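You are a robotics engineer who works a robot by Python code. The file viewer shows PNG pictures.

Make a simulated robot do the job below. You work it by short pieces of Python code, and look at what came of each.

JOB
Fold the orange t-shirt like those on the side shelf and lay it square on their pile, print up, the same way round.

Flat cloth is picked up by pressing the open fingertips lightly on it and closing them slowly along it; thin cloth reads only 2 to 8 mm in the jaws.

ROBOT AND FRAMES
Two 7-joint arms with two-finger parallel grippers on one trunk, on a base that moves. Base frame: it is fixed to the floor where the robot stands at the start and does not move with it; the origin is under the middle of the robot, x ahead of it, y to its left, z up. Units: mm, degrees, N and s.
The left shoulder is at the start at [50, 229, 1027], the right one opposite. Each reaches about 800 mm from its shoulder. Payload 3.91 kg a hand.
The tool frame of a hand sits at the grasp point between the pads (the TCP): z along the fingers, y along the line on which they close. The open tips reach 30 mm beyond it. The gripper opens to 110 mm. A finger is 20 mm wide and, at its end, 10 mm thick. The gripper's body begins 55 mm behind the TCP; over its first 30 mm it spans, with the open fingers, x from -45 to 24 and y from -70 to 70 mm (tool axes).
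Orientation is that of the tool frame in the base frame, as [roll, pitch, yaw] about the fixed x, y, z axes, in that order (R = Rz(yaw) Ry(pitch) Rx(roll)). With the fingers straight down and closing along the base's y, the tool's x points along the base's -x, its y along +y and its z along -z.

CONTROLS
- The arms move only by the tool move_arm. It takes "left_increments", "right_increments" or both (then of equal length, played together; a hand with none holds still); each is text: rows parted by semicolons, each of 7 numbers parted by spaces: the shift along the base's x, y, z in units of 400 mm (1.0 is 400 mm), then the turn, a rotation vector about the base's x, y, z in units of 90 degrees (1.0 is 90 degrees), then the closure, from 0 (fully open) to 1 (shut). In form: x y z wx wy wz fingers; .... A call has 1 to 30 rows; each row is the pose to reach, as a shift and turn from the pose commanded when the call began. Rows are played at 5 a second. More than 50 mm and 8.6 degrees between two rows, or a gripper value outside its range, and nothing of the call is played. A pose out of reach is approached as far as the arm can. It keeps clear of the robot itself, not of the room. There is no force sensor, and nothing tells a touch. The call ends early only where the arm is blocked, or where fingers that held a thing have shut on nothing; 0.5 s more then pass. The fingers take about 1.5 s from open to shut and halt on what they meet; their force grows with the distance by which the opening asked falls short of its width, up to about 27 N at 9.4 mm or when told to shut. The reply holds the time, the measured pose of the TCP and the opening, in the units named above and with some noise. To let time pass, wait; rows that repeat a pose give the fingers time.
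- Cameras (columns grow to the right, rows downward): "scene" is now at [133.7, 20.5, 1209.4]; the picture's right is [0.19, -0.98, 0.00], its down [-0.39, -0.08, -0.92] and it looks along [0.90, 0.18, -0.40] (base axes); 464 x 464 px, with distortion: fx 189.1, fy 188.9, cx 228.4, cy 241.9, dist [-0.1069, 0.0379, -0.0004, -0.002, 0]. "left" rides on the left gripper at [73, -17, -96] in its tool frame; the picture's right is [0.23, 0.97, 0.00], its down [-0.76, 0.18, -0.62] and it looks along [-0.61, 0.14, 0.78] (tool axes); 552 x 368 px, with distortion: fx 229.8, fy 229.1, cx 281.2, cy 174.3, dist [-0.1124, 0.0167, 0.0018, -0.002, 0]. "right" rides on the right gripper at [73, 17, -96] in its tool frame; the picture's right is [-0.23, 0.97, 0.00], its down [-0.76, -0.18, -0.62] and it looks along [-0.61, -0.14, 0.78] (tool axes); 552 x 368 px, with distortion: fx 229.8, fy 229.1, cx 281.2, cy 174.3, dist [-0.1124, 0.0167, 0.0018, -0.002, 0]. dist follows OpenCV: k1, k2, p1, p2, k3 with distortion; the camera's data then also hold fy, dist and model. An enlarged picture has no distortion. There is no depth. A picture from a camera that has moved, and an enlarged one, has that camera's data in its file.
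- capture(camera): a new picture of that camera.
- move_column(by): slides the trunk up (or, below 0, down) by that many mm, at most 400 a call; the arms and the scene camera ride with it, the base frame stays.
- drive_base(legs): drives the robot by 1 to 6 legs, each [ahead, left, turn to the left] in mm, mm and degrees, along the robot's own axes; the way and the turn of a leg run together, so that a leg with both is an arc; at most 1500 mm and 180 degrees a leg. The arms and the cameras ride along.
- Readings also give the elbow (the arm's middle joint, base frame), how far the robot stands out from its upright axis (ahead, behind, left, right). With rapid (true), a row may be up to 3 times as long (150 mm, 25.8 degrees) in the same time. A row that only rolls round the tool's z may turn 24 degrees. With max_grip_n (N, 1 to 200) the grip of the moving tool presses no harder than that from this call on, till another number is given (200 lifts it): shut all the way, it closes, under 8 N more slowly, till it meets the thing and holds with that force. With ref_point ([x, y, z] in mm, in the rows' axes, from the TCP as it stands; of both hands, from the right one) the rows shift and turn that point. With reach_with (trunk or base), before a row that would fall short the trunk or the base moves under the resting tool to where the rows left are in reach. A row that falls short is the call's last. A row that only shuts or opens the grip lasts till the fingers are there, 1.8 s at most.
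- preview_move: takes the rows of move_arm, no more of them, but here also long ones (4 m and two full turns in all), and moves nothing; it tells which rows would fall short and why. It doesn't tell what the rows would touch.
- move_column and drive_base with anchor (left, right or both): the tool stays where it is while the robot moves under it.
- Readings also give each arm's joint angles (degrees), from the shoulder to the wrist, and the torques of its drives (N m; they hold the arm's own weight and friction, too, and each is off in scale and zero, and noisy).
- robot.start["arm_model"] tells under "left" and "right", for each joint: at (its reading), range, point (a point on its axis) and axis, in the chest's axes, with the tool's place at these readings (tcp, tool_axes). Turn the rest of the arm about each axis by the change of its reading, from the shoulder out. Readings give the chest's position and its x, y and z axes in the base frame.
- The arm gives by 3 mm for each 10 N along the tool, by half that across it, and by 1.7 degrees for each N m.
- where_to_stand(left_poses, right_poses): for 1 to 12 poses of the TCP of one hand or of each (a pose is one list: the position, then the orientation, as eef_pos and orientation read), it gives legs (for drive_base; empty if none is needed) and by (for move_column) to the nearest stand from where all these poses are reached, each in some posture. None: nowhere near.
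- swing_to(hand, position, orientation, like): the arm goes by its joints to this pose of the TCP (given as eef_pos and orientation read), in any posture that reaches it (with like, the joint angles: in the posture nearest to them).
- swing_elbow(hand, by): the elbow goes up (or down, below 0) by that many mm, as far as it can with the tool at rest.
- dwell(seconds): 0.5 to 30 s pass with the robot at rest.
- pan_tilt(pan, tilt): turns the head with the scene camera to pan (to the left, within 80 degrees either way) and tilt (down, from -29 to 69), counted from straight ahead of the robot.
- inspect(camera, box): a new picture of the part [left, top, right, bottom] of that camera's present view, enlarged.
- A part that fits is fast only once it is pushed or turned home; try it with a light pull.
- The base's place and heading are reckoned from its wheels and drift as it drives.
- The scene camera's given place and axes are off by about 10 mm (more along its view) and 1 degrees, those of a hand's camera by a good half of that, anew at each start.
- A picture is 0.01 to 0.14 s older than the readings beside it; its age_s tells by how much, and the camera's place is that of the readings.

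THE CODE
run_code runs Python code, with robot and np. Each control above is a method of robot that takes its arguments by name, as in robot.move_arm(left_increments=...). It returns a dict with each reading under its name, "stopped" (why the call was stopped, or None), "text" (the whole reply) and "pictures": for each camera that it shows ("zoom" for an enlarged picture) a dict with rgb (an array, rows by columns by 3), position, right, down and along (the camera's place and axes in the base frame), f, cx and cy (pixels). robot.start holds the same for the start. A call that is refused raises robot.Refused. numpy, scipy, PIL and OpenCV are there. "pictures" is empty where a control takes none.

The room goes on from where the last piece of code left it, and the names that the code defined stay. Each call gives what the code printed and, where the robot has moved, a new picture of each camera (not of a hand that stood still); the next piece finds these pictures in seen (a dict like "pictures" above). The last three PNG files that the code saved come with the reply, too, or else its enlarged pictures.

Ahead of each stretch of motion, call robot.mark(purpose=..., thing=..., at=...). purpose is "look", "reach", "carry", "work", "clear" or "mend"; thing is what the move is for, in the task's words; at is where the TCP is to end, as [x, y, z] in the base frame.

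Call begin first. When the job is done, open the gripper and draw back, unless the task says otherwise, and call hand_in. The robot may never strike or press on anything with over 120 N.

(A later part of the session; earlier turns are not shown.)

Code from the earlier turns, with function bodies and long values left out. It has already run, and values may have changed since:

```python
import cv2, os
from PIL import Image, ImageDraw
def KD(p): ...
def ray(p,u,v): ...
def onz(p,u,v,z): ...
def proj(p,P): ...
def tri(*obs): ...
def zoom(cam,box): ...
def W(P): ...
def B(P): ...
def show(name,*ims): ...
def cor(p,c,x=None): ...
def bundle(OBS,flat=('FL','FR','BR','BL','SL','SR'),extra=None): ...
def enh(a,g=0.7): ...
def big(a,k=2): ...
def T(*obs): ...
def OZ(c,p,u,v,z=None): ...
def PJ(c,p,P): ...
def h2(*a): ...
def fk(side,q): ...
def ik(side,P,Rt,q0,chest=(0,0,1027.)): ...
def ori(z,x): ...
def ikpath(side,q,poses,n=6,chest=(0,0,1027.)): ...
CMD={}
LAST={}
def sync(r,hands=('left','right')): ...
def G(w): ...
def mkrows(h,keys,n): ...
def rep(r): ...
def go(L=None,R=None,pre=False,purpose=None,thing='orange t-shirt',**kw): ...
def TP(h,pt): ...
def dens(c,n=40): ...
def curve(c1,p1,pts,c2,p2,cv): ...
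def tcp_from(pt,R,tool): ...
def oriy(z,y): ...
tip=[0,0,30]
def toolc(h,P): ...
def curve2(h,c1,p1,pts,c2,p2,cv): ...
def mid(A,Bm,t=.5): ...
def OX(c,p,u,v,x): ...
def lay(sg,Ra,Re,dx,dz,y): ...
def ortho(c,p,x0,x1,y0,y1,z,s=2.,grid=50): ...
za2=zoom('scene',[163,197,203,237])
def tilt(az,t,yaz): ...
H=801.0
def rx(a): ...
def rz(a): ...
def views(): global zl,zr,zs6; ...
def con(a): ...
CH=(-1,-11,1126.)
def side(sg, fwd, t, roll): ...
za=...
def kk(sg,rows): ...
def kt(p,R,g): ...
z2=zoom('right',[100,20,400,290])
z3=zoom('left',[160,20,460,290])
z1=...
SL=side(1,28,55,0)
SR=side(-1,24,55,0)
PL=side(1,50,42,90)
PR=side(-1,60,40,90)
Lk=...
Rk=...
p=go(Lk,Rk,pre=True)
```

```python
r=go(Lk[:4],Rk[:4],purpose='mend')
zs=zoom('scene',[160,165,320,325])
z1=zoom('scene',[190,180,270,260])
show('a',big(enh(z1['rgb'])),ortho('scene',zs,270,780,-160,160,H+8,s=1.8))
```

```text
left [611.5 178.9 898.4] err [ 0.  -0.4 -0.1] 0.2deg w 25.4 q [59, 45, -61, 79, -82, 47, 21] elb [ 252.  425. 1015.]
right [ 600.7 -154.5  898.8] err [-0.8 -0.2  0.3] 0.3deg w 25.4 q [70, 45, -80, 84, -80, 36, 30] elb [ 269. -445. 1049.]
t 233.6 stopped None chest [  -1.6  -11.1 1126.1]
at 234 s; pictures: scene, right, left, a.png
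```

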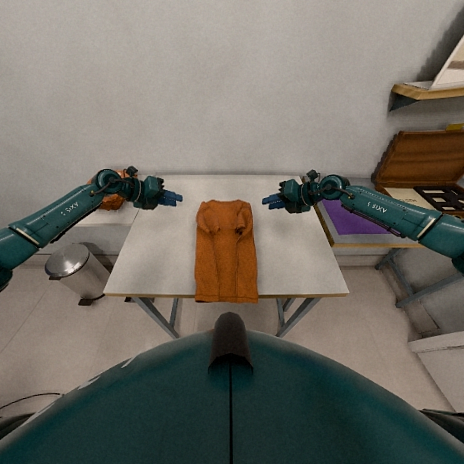

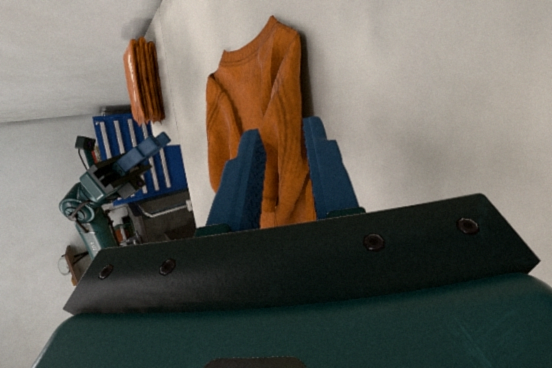

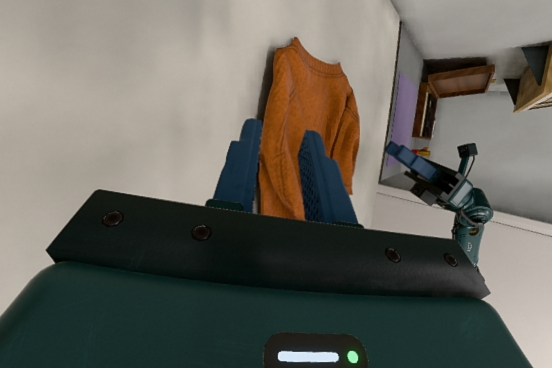

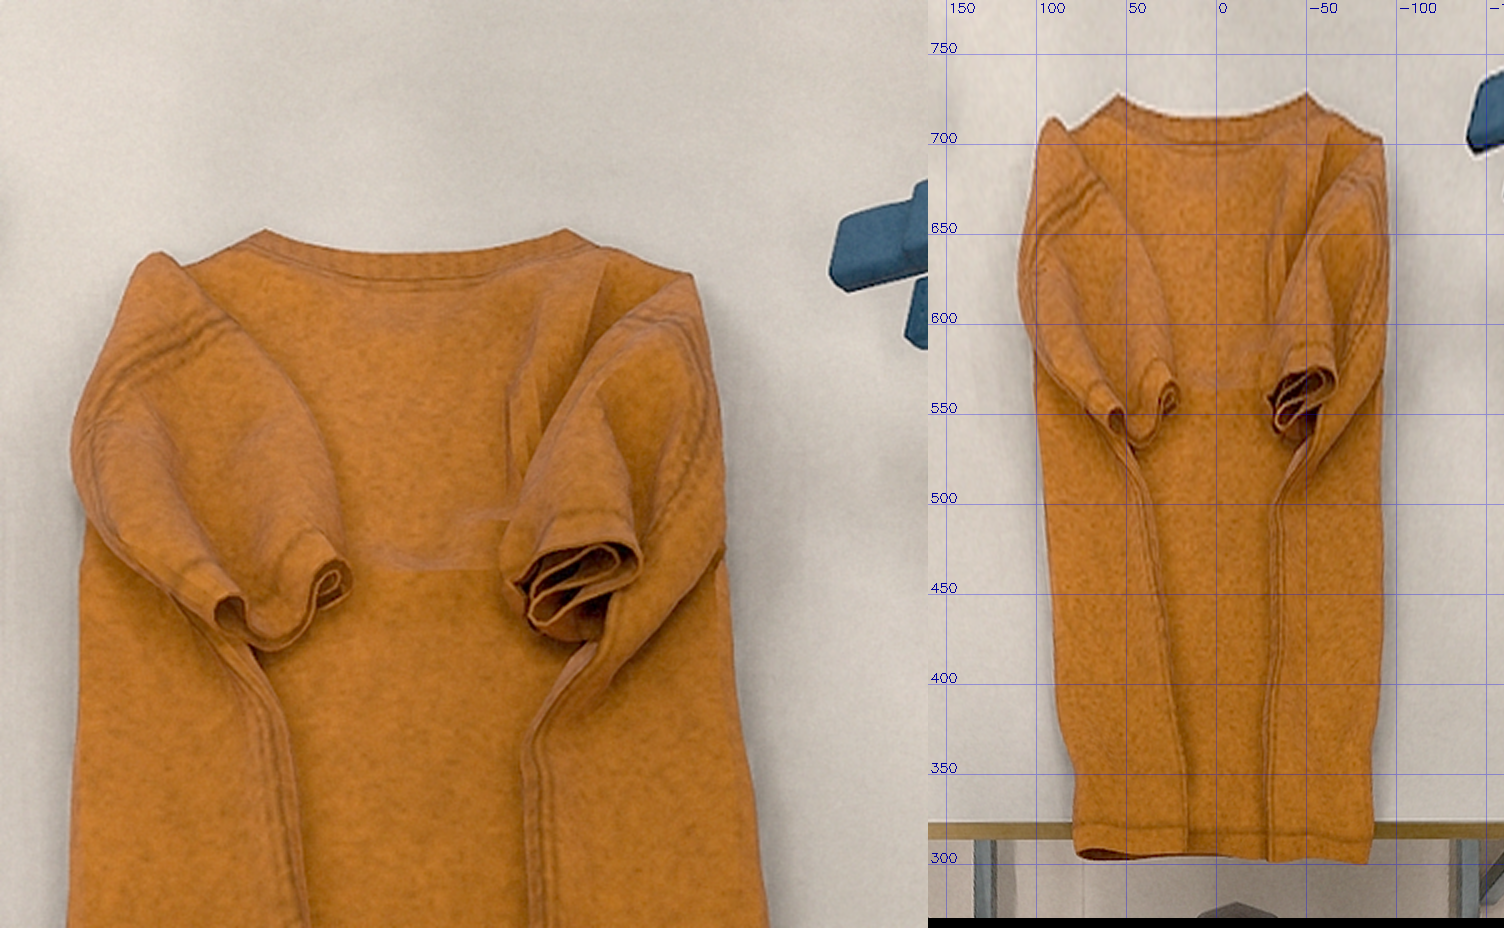

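```python
Lk=[(11,*kt((540,150,915),PL,G(34)))]
Rk=[(5,*kt((570,-90,895),mid(CMD['right'][1],PR,.5),G(30))),(11,*kt((525,0,872),PR,G(34)))]
r=go(Lk,Rk,purpose='mend')
z2=zoom('right',[150,30,420,210])
z3=zoom('left',[150,30,420,210])
show('a',big(enh(z2['rgb'])))
show('b',big(enh(z3['rgb'])))
```

```text
left [524.7 162.5 937.7] err [ 0.1 -0.4  0.4] 0.2deg w 34.4 q [67, 56, -71, 110, -111, 53, 14] elb [ 224.  465. 1060.]
right [508.3 -10.6 894.8] err [-0.  -1.  -0.2] 0.3deg w 34.4 q [81, 27, -95, 106, -135, 60, 62] elb [ 331. -362. 1079.]
t 236.6 stopped None chest [  -1.5  -11.2 1126.2]
at 237 s; pictures: scene, right, left, a.png, b.png
```

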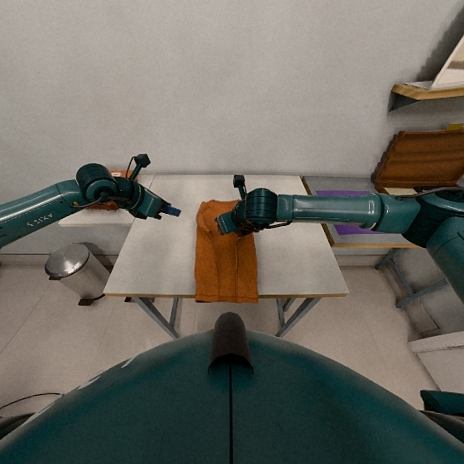

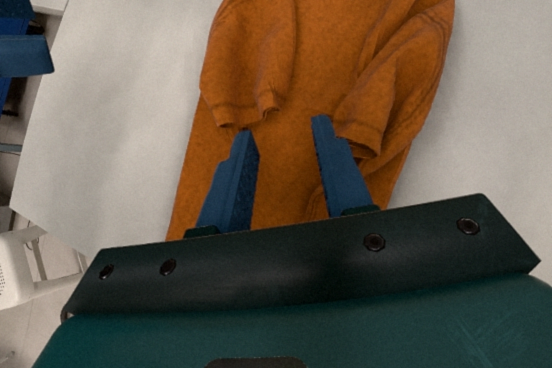

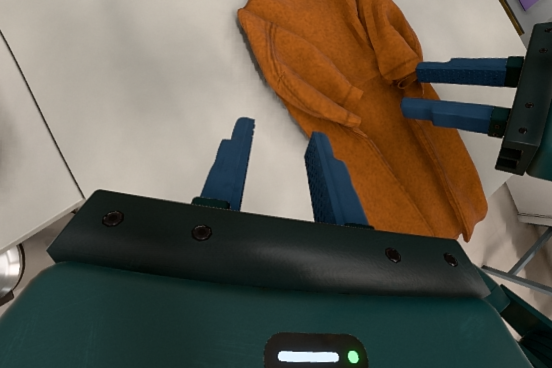

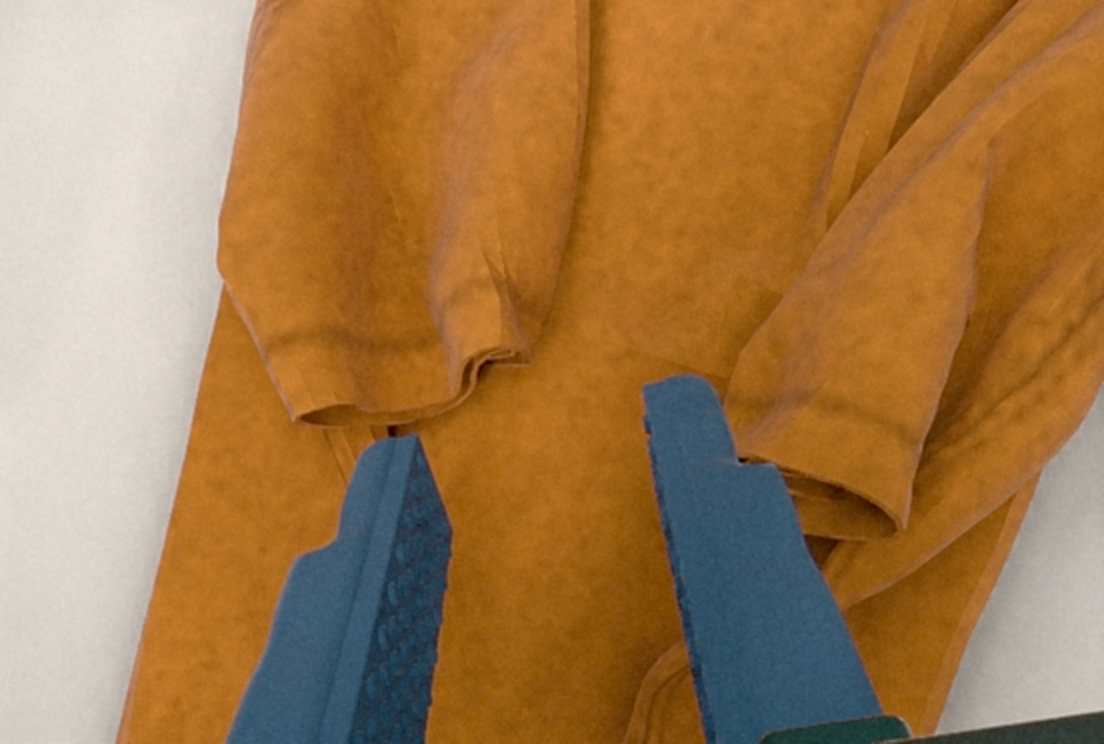

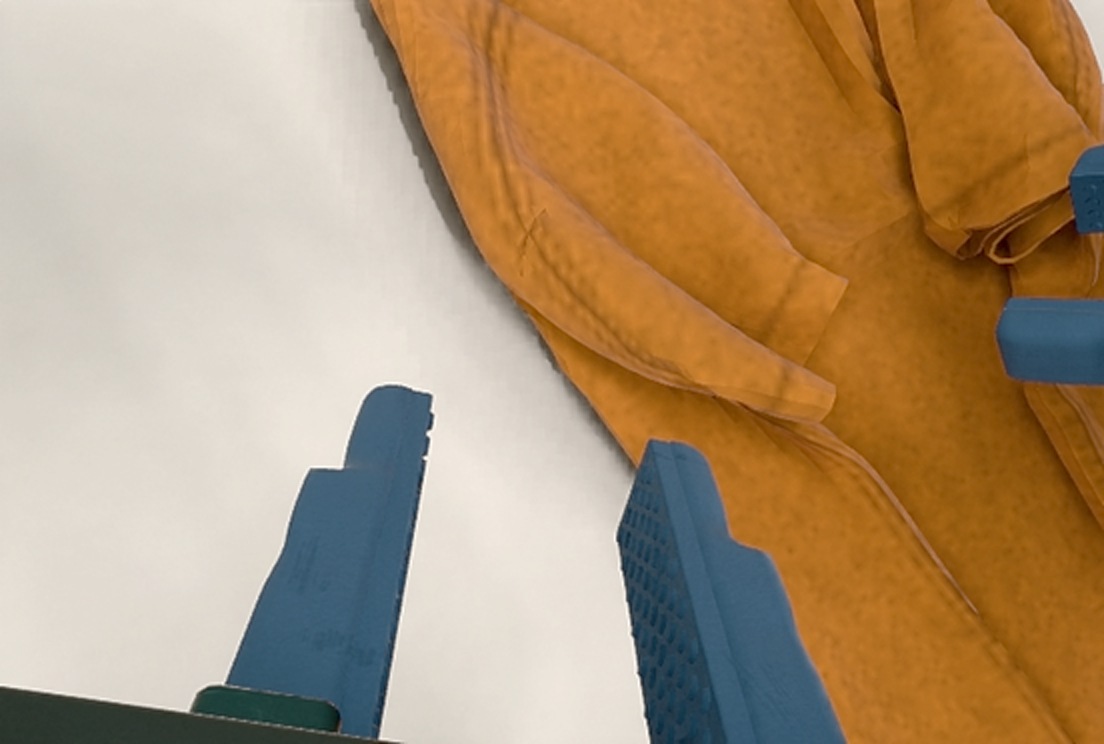

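```python
print('Lcuff top',T(('scene',z1,*h2(340,562)),('right',z2,*h2(505,347)),('left',z3,*h2(848,281))))
print('Lcuff top2',T(('scene',z1,*h2(353,590)),('right',z2,*h2(530,362))))
print('Lcuff valley',T(('scene',z1,*h2(280,650)),('right',z2,*h2(410,424))))
print('Lcuff outer',T(('scene',z1,*h2(218,608)),('right',z2,*h2(295,420)),('left',z3,*h2(826,420))))
print('Rcuff outer',T(('scene',z1,*h2(641,560)),('right',z2,*h2(903,528))))
print('Rcuff low',T(('scene',z1,*h2(533,625)),('left',z3,*h2(995,262))))
print('Rcuff inner',T(('scene',z1,*h2(512,585)),('left',z3,*h2(960,258))))
print('wrinkle',T(('scene',z1,*h2(508,515)),('right',z2,*h2(783,293)),('left',z3,*h2(903,120))))
print('Rcuff top',T(('scene',z1,*h2(545,555)),('right',z2,*h2(770,465)),('left',z3,*h2(990,228))))
zr=zoom('left',[330,40,440,115])
show('a',big(enh(zr['rgb'])))
```

```text
Lcuff top (array([548. ,  21.3, 832. ]), [2.4, 1.8, 1.8])
Lcuff top2 (array([551.4,  19.7, 813.8]), [1.3, 1.3])
Lcuff valley (array([528.7,  41.1, 813.7]), [2.5, 2.5])
Lcuff outer (array([518.1,  54.4, 843.9]), [1.9, 2.5, 1.0])
Rcuff outer (array([537.7, -63.6, 840.3]), [0.0, 0.0])
Rcuff low (array([531.8, -34.5, 821. ]), [1.3, 1.3])
Rcuff inner (array([540.5, -26.3, 823.9]), [2.6, 2.6])
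wrinkle (array([581.7, -28.9, 818.9]), [3.6, 1.2, 4.6])
Rcuff top (array([543.8, -35.9, 830.7]), [3.8, 1.5, 3.9])
at 237 s; pictures: a.png
```

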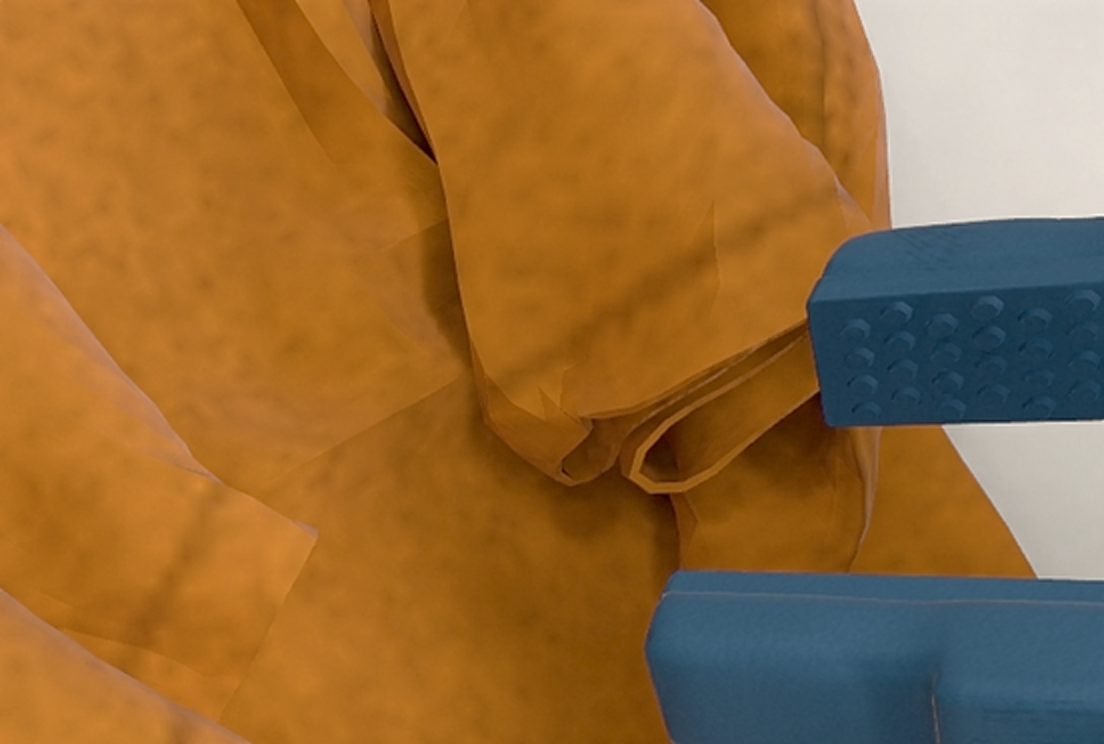

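```python
import os,glob
fs=sorted(glob.glob('*.png'),key=os.path.getmtime); print(os.getcwd(),len(fs)); print(fs[-200:])
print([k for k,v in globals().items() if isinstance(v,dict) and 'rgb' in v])
```

```text
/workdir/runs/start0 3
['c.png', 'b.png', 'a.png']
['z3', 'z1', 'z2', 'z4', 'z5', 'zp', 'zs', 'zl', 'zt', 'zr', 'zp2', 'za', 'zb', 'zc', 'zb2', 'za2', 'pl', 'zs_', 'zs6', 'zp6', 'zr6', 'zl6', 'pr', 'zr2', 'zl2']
at 237 s; pictures: none, as the robot has not moved
```

```python
ims=[]
for k in ['z4','z5','zt','za','zb','zc','zb2','za2','zs_','zs6']:
    im=cv2.resize(enh(globals()[k]['rgb']).astype(np.uint8),(380,330)); cv2.putText(im,k,(5,20),0,.7,(0,0,255),2); ims.append(im)
Image.fromarray(np.vstack([np.hstack(ims[:5]),np.hstack(ims[5:])])).save('a.png')
print(robot.start['pictures'].keys())
```

```text
dict_keys(['scene', 'right', 'left'])
at 237 s; pictures: a.png
```

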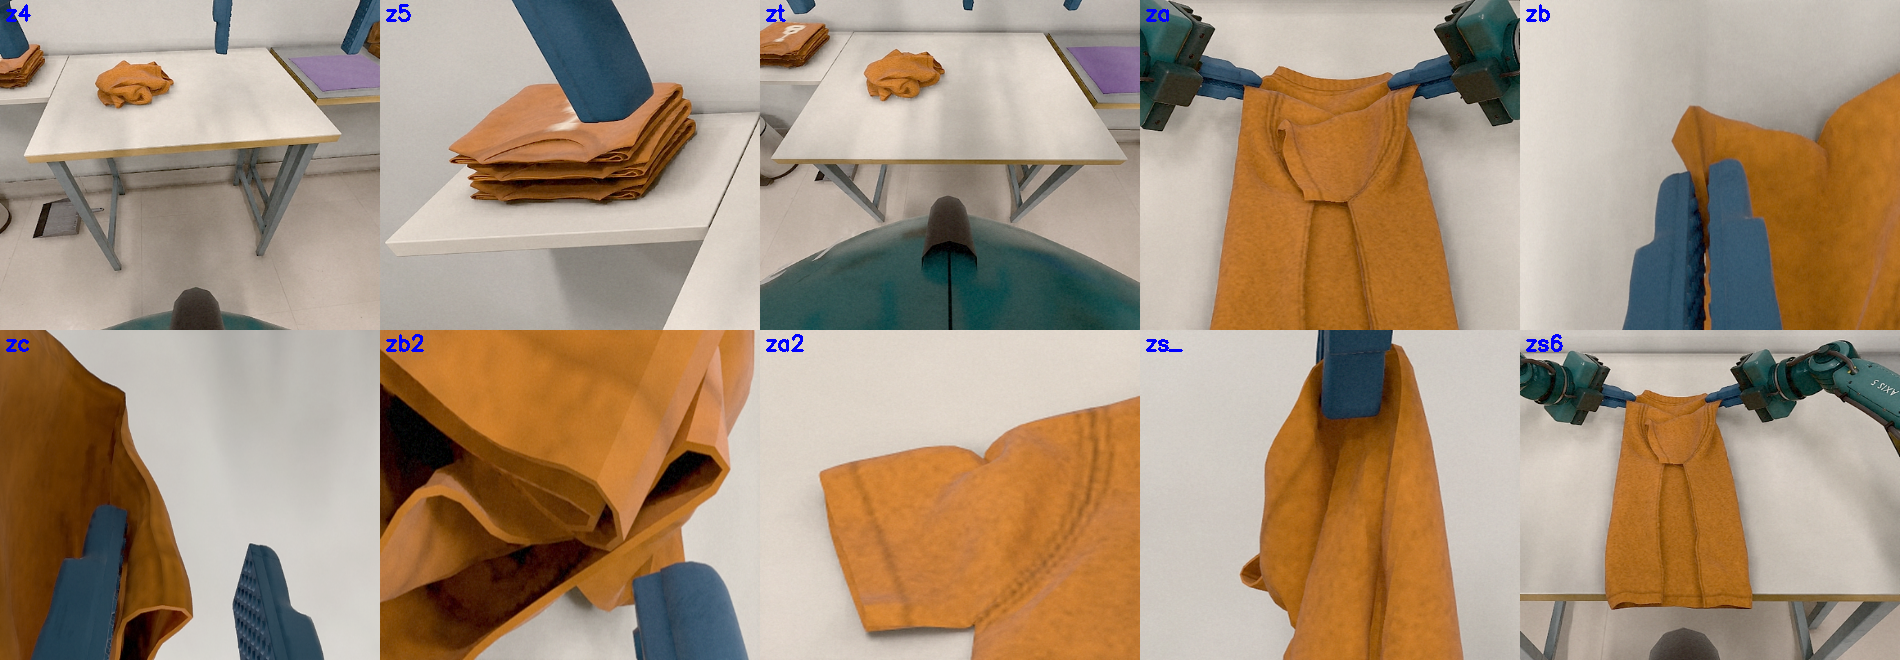

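```python
c=OZ('scene',za2,232,232); print(c)
show('a',ortho('scene',za2,c[0]-130,c[0]+130,c[1]-130,c[1]+130,H+4,s=3),ortho('scene',za,500,770,-130,130,H+22,s=3))
```

```text
[630.6 171.9 804. ]
at 237 s; pictures: a.png
```

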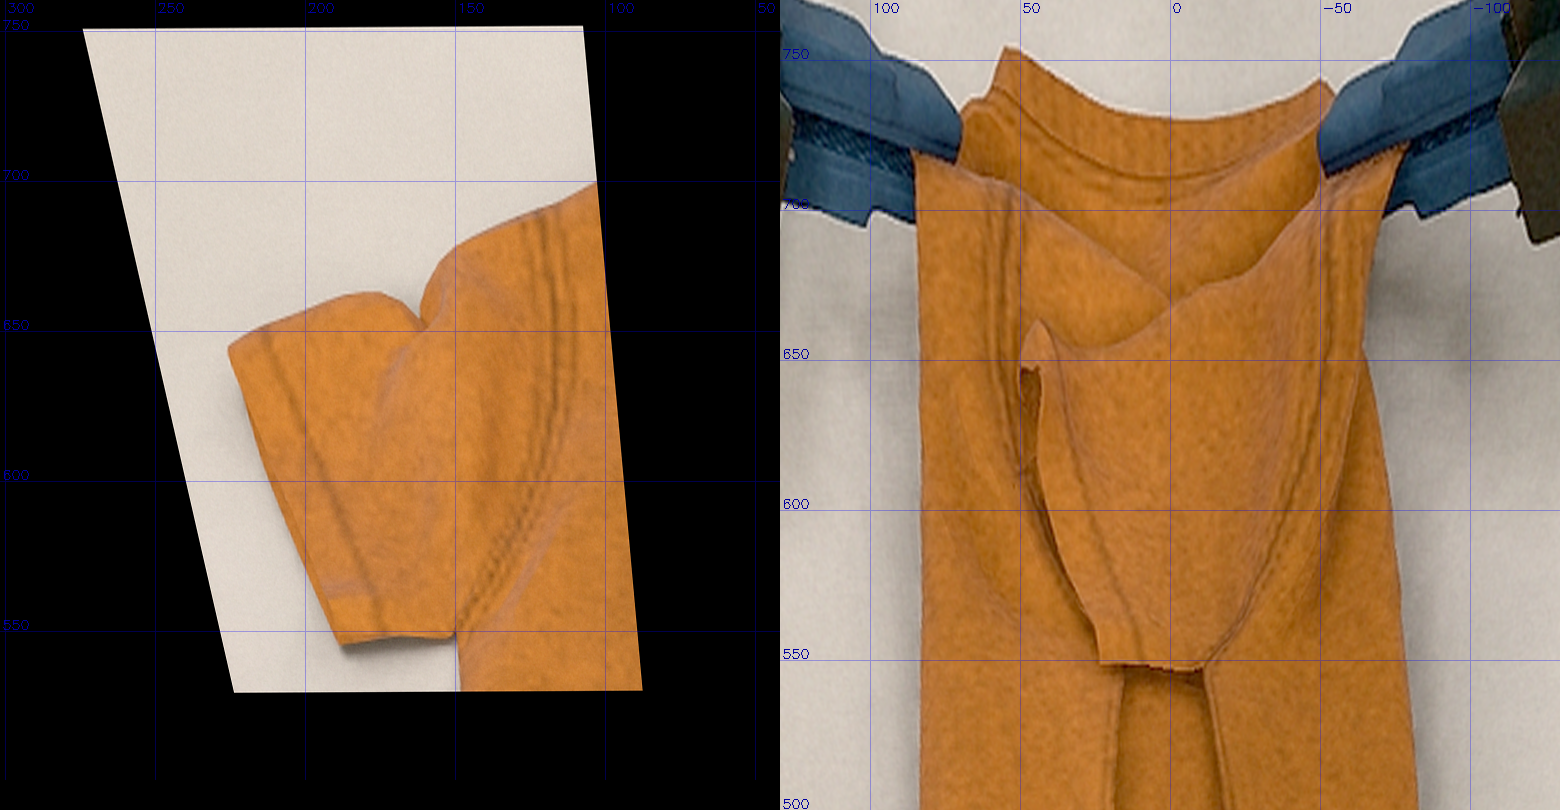

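```python
PR=side(-1,97,35,90)
Rk=[(7,*kt((535,-28,855),PR,G(26)))]
p=go(None,Rk,pre=True)
if 'every row' in p['text']:
    r=go(None,Rk,purpose='mend')
    z2=zoom('right',[190,50,370,170])
    zr=zoom('left',[320,20,470,120])
    show('a',big(enh(z2['rgb'])))
    show('b',big(enh(zr['rgb'])))
```

```text
right max step (5, np.float64(6.9))
every row is in reach
left [524.7 162.4 937.8] err [ 0.1 -0.5  0.5] 0.2deg w 34.4 q [68, 56, -71, 110, -111, 53, 14] elb [ 224.  465. 1060.]
right [517.7 -26.4 879.3] err [-0.2 -0.5 -0.3] 0.2deg w 25.4 q [78, 16, -93, 97, -137, 86, 92] elb [ 346. -305. 1063.]
t 238.6 stopped None chest [  -1.4  -11.2 1125.3]
at 239 s; pictures: scene, right, a.png, b.png
```

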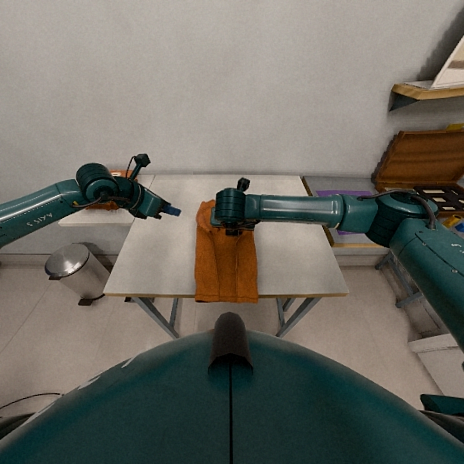

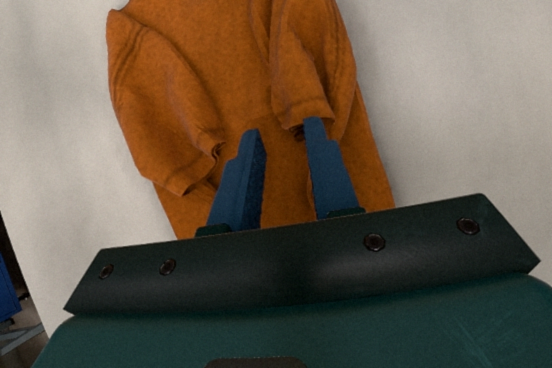

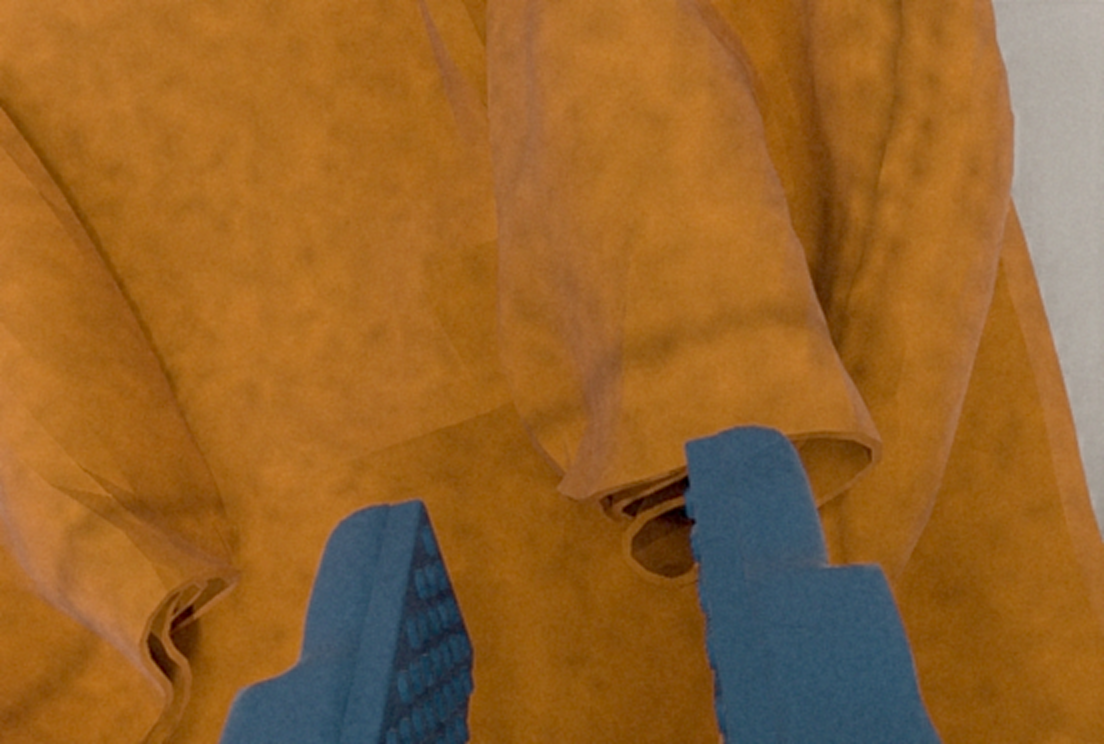

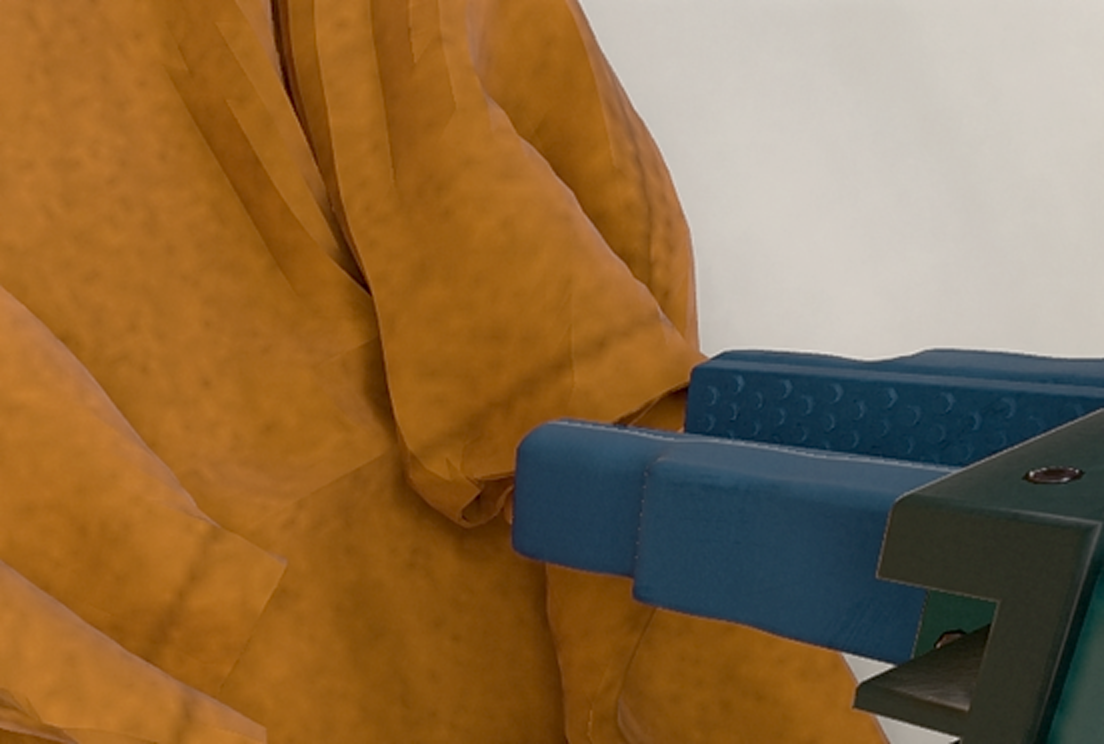

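```python
print('peak',T(('right',z2,*h2(560,490)),('left',zr,*h2(441,462))))
print('peak2',T(('right',z2,*h2(600,497)),('left',zr,*h2(480,482))))
print('low',T(('right',z2,*h2(615,515)),('left',zr,*h2(465,527))))
print('wr',T(('right',z2,*h2(513,404)),('left',zr,*h2(395,452))))
print('wr2',T(('right',z2,*h2(497,241)),('left',zr,*h2(378,340))))
edge=[(490,130),(497,240),(503,360),(520,410),(545,460),(565,480)]
curve2('right','left',zr,[(378,320),(388,400),(402,450),(412,480),(440,510)],'right',z2,edge)
st=[(560,400),(600,375),(650,345),(720,325),(810,322)]
curve2('right','left',zr,[(440,440),(490,405),(540,370),(600,335),(655,315)],'right',z2,st)
print('pleat2',T(('right',z2,*h2(624,550)),('scene',z1,*h2(531,615))))
print(TP('right',tip))
```

```text
peak (array([549.4, -26.8, 821.9]), [2.5, 2.5])
peak2 (array([544.5, -31.4, 823.2]), [0.3, 0.3])
low (array([540.8, -31.9, 814.4]), [1.7, 1.7])
wr (array([559.5, -23.8, 817. ]), [0.8, 0.8])
wr2 (array([579. , -28.8, 821.1]), [0.4, 0.4])
(378, 320) [581.5 -29.6 822.3] [0.2, 0.2] [19.4 -4.9 83.3]
(388, 400) [567.8 -25.4 819.8] [0.0, 0.0] [ 6.4 -7.3 77.2]
(402, 450) [558.4 -24.6 817.7] [0.1, 0.1] [-2.6 -6.8 73.5]
(412, 480) [552.4 -25.4 815.3] [0.0, 0.0] [-8.8 -5.3 72.1]
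(440, 510) [546.6 -27.1 816.5] [2.2, 2.2] [-12.6  -2.9  67.9]
(440, 440) [556.8 -30.1 821.3] [0.9, 0.9] [-1.2 -1.2 70.1]
(490, 405) [555.5 -32.4 832.8] [0.0, 0.0] [ 4.6  1.2 60.1]
(540, 370) [556.1 -41.  837.2] [0.0, 0.0] [ 8.5  9.7 57.5]
(600, 335) [554.7 -45.7 846.4] [0.4, 0.4] [13.1 14.5 49.4]
(655, 315) [551.5 -43.1 859.5] [0.2, 0.2] [17.8 12.3 36.7]
pleat2 (array([537.2, -32.7, 818. ]), [0.8, 0.8])
[534.8 -28.6 854.8]
at 239 s; pictures: none, as the robot has not moved
```

```python
PR2=rx(-14)@side(-1,95,33,90)
Rk=[(4,*kt((551,-27,835),PR2,G(20))),(7,*kt((555,-29,823.5),PR2,G(20))),(12,*kt((555,-30,823.5),PR2,1.)),(14,*kt((555,-30,823.5),PR2,1.)),(19,*kt((560,-34,852),PR2,1.))]
p=go(None,Rk,pre=True)
if 'every row' in p['text']:
    r=go(None,Rk,purpose='mend',max_grip_n=10)
    z2=zoom('right',[190,50,370,170])
    zr=zoom('left',[320,10,470,110])
    show('a',big(enh(z2['rgb'])))
    show('b',big(enh(zr['rgb'])))
```

```text
right max step (8, np.float64(4.7))
every row is in reach
left [524.7 162.4 937.8] err [ 0.1 -0.5  0.5] 0.2deg w 34.4 q [68, 56, -71, 110, -111, 53, 14] elb [ 224.  465. 1060.]
right [544.1 -27.3 875.8] err [ 0.4 -0.7 -0.3] 0.2deg w 3.2 q [81, 8, -96, 84, -134, 90, 80] elb [ 354. -264. 1075.]
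t 243.8 stopped None chest [  -1.4  -11.2 1125.3]
at 244 s; pictures: scene, right, a.png, b.png
```

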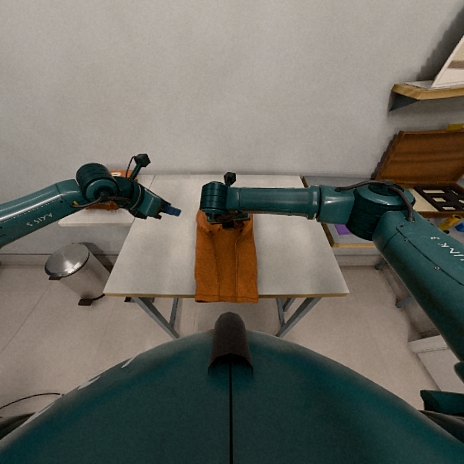

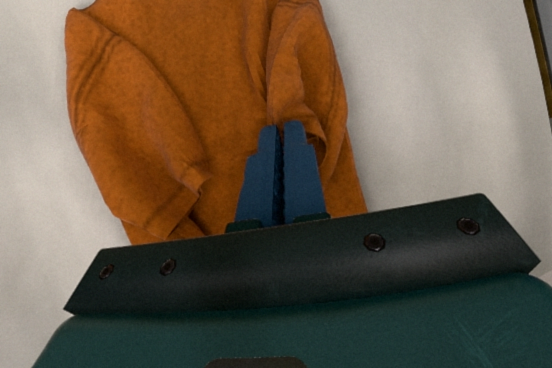

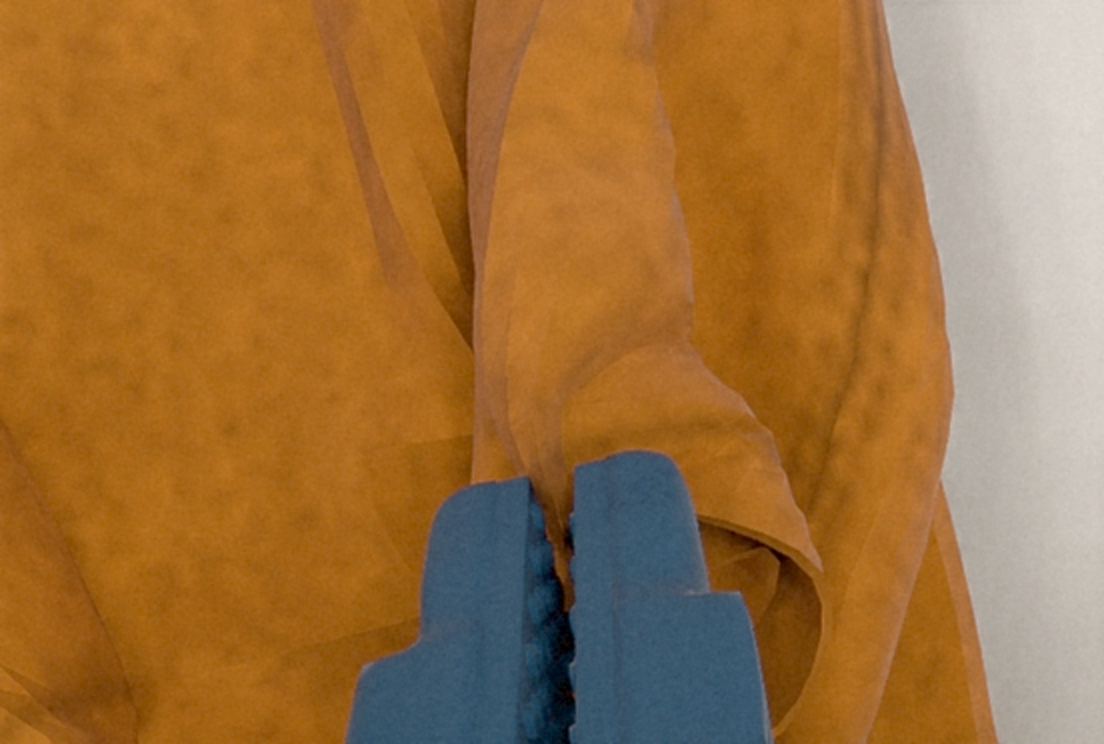

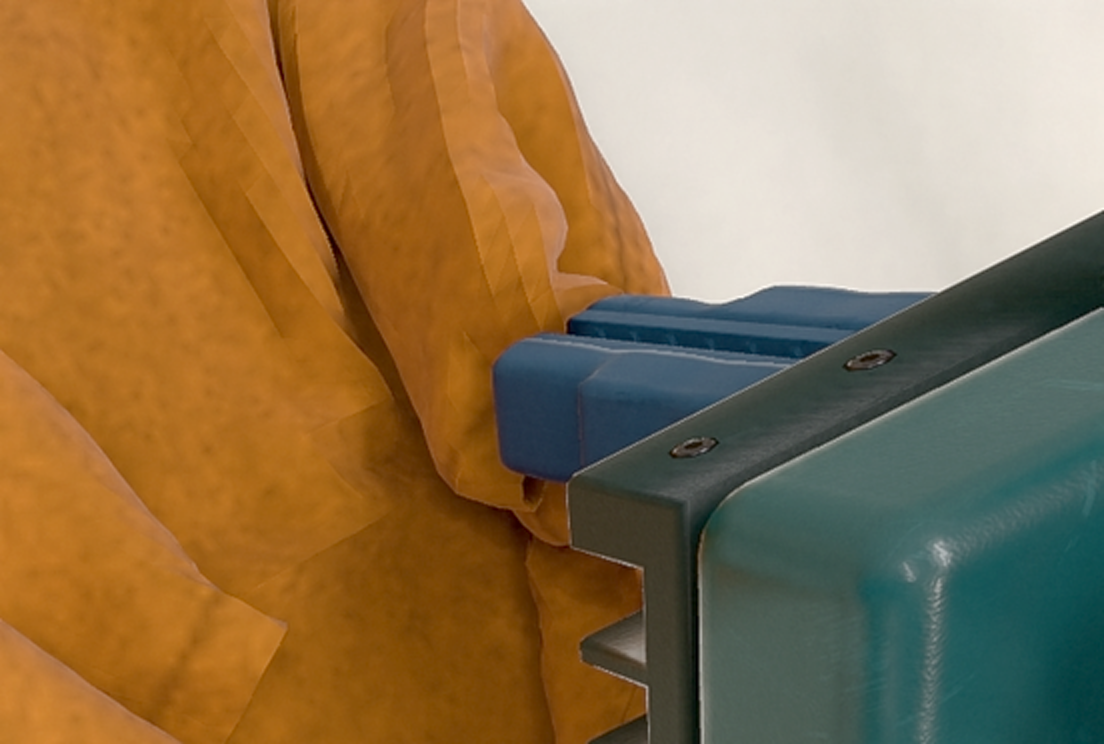

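```python
HR=side(-1,58,32,25); PL=side(1,102,33,90)
Rk=[(6,*kt((588,-72,888),mid(CMD['right'][1],HR,.5),None)),(13,*kt((618,-135,895),HR,None))]
Lk=[(5,*kt((540,125,905),mid(CMD['left'][1],PL,.35),G(30))),(16,*kt((542,26,858),PL,G(26)))]
p=go(Lk,Rk,pre=True)
if 'every row' in p['text']:
    r=go(Lk,Rk,purpose='mend')
    z3=zoom('left',[190,50,370,170])
    z2=zoom('right',[100,0,430,220])
    show('a',big(enh(z3['rgb'])))
    show('b',big(enh(z2['rgb'])))
```

```text
left max step (14, np.float64(4.3))
right max step (14, np.float64(4.9))
every row is in reach
left [525.9  21.8 883.7] err [-0.1 -0.8  0.5] 0.3deg w 25.4 q [68, 16, -79, 95, -144, 94, 84] elb [ 332.  286. 1017.]
right [ 604.2 -144.   920.4] err [-0.3 -0.6 -0. ] 0.1deg w 2.8 q [73, 36, -73, 86, -113, 65, 82] elb [ 302. -404. 1055.]
t 247.4 stopped None chest [  -1.3  -11.3 1126.1]
at 247 s; pictures: scene, right, left, a.png, b.png
```

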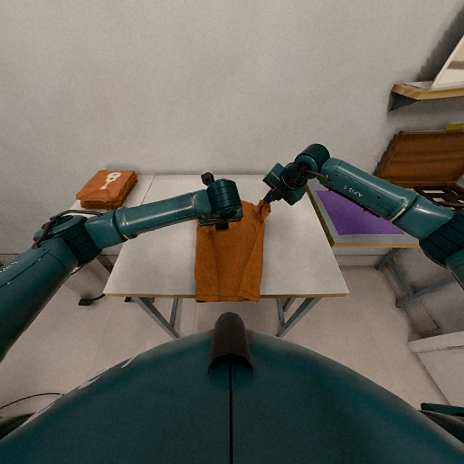

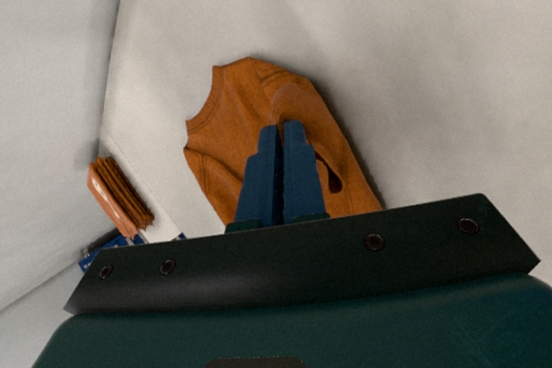

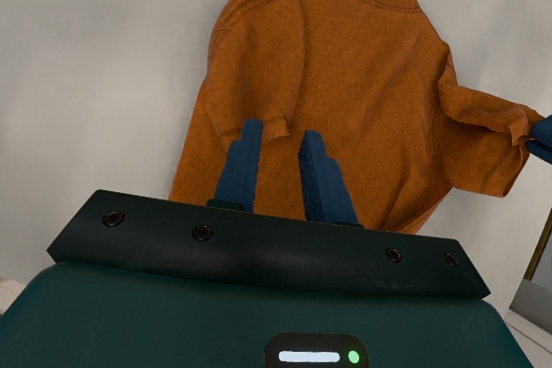

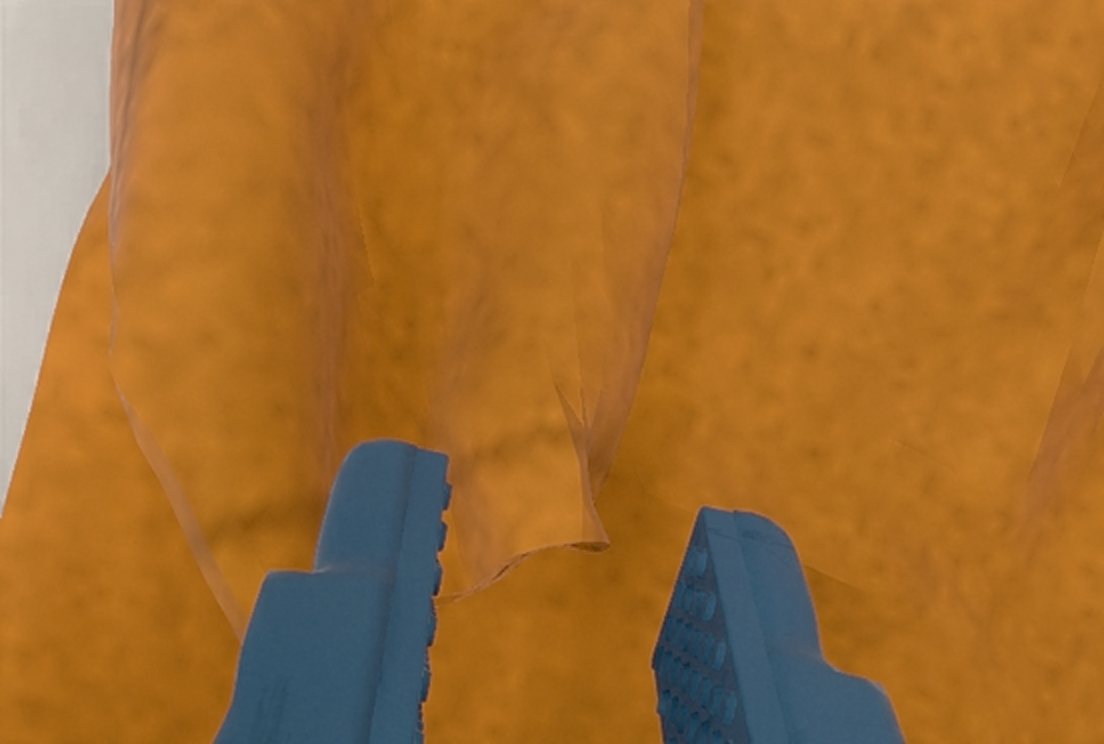

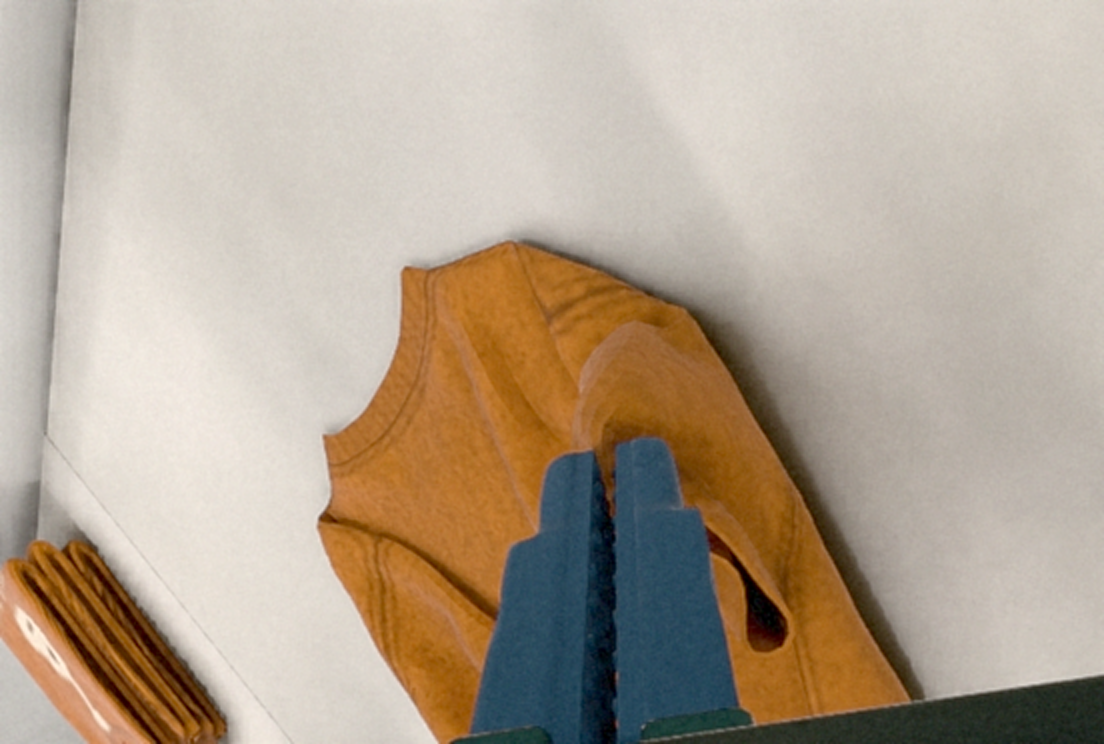

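```python
print(T(('scene',z1,*h2(345,564)),('left',z3,*h2(606,546))), OZ('left',z3,*h2(520,560),830), OZ('left',z3,*h2(520,440),826))
Lk=[(3,*kt((550,26,840),PL,G(26))),(7,*kt((556,26,823),PL,G(26))),(12,*kt((556,26,823),PL,1.)),(14,*kt((556,26,823),PL,1.)),(19,*kt((568,16,852),PL,1.))]
r=go(Lk,None,purpose='mend')
z3=zoom('left',[130,0,430,200])
show('a',big(enh(z3['rgb'])))
```

```text
(array([549.2,  17.4, 827.5]), [3.0, 3.0]) [543.5  24.5 830. ] [558.4  30.3 826. ]
left [551.6  11.8 877.4] err [-0.5 -0.8  0.2] 0.3deg w 2.6 q [69, 13, -79, 87, -144, 90, 82] elb [ 336.  268. 1019.]
right [ 604.3 -144.   920.6] err [-0.2 -0.6  0.2] 0.1deg w 2.8 q [73, 36, -73, 86, -113, 65, 82] elb [ 302. -404. 1055.]
t 253.0 stopped None chest [  -1.3  -11.2 1126.1]
at 253 s; pictures: scene, left, a.png
```

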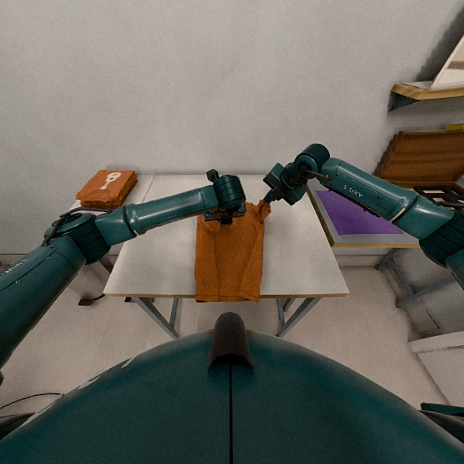

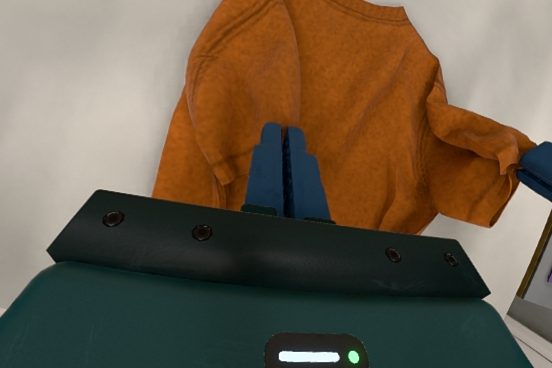

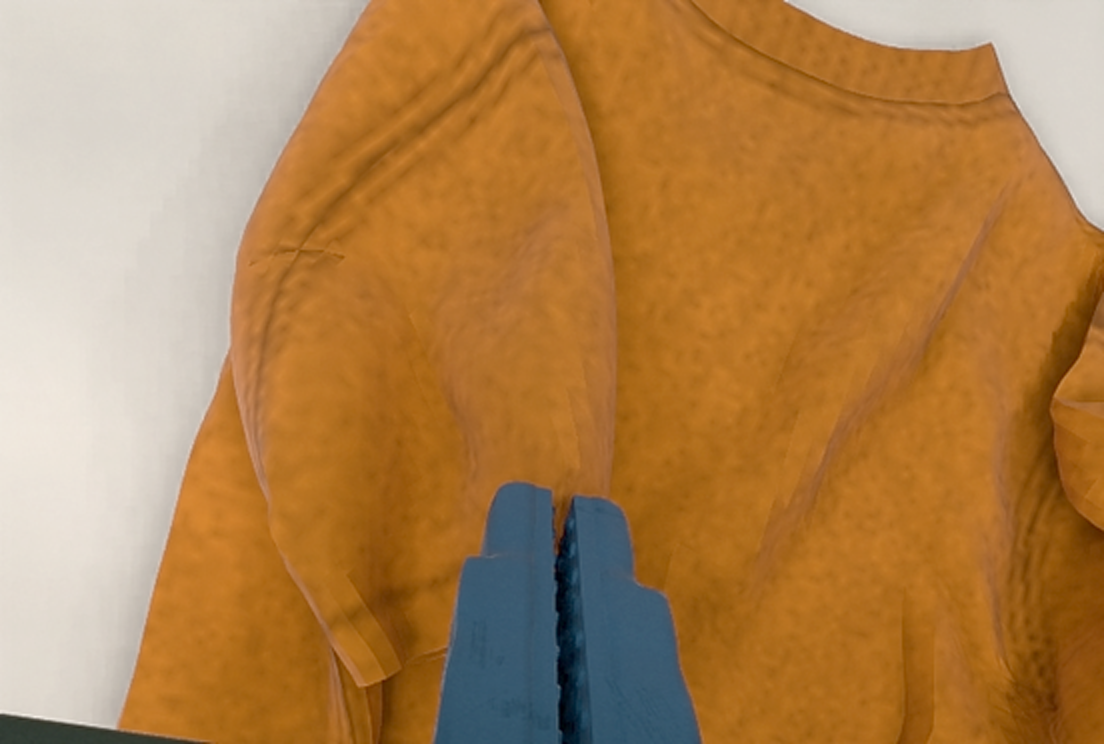

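```python
EL=side(1,62,32,20)
Lk=[(6,*kt((602,-12,868),mid(CMD['left'][1],EL,.55),None)),(12,*kt((620,-38,838),EL,None))]
p=go(Lk,None,pre=True)
print([ (Lk[-1][1]+EL@np.array(q)).round(0).tolist() for q in [(0,70,-55),(0,-70,-55),(-45,70,-55),(-45,-70,-55),(73,0,-96),(0,0,-200)]])
print([ TP('right',q).round(0).tolist() for q in [(0,0,30),(0,70,-55),(0,-70,-55),(-45,70,-55),(-45,-70,-55),(73,0,-96),(0,0,-200)]])
if 'every row' in p['text']:
    r=go(Lk,None,purpose='mend')
    z3=zoom('left',[100,0,430,220])
    z2=zoom('right',[100,0,430,220])
    z1=zoom('scene',[180,180,290,290])
    show('a',big(enh(z3['rgb'])),enh(z2['rgb']))
    show('b',big(enh(z1['rgb'])))
```

```text
left max step (9, np.float64(4.4))
every row is in reach
[[618.0, -64.0, 945.0], [542.0, 30.0, 875.0], [587.0, -95.0, 937.0], [511.0, -1.0, 867.0], [612.0, 44.0, 958.0], [512.0, 19.0, 1033.0]]
[[618.0, -136.0, 895.0], [550.0, -213.0, 934.0], [609.0, -106.0, 1001.0], [514.0, -187.0, 923.0], [574.0, -80.0, 991.0], [618.0, -213.0, 1018.0], [514.0, -200.0, 1090.0]]
left [606.1 -31.  863.5] err [ 0.2 -0.4  0.1] 0.1deg w 2.4 q [61, 8, -63, 71, -138, 70, 96] elb [324. 244. 985.]
right [ 604.3 -144.   920.6] err [-0.2 -0.6  0.2] 0.1deg w 2.8 q [73, 36, -73, 86, -113, 65, 82] elb [ 302. -404. 1055.]
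t 255.8 stopped None chest [  -1.2  -11.2 1126.1]
at 256 s; pictures: scene, left, a.png, b.png
```

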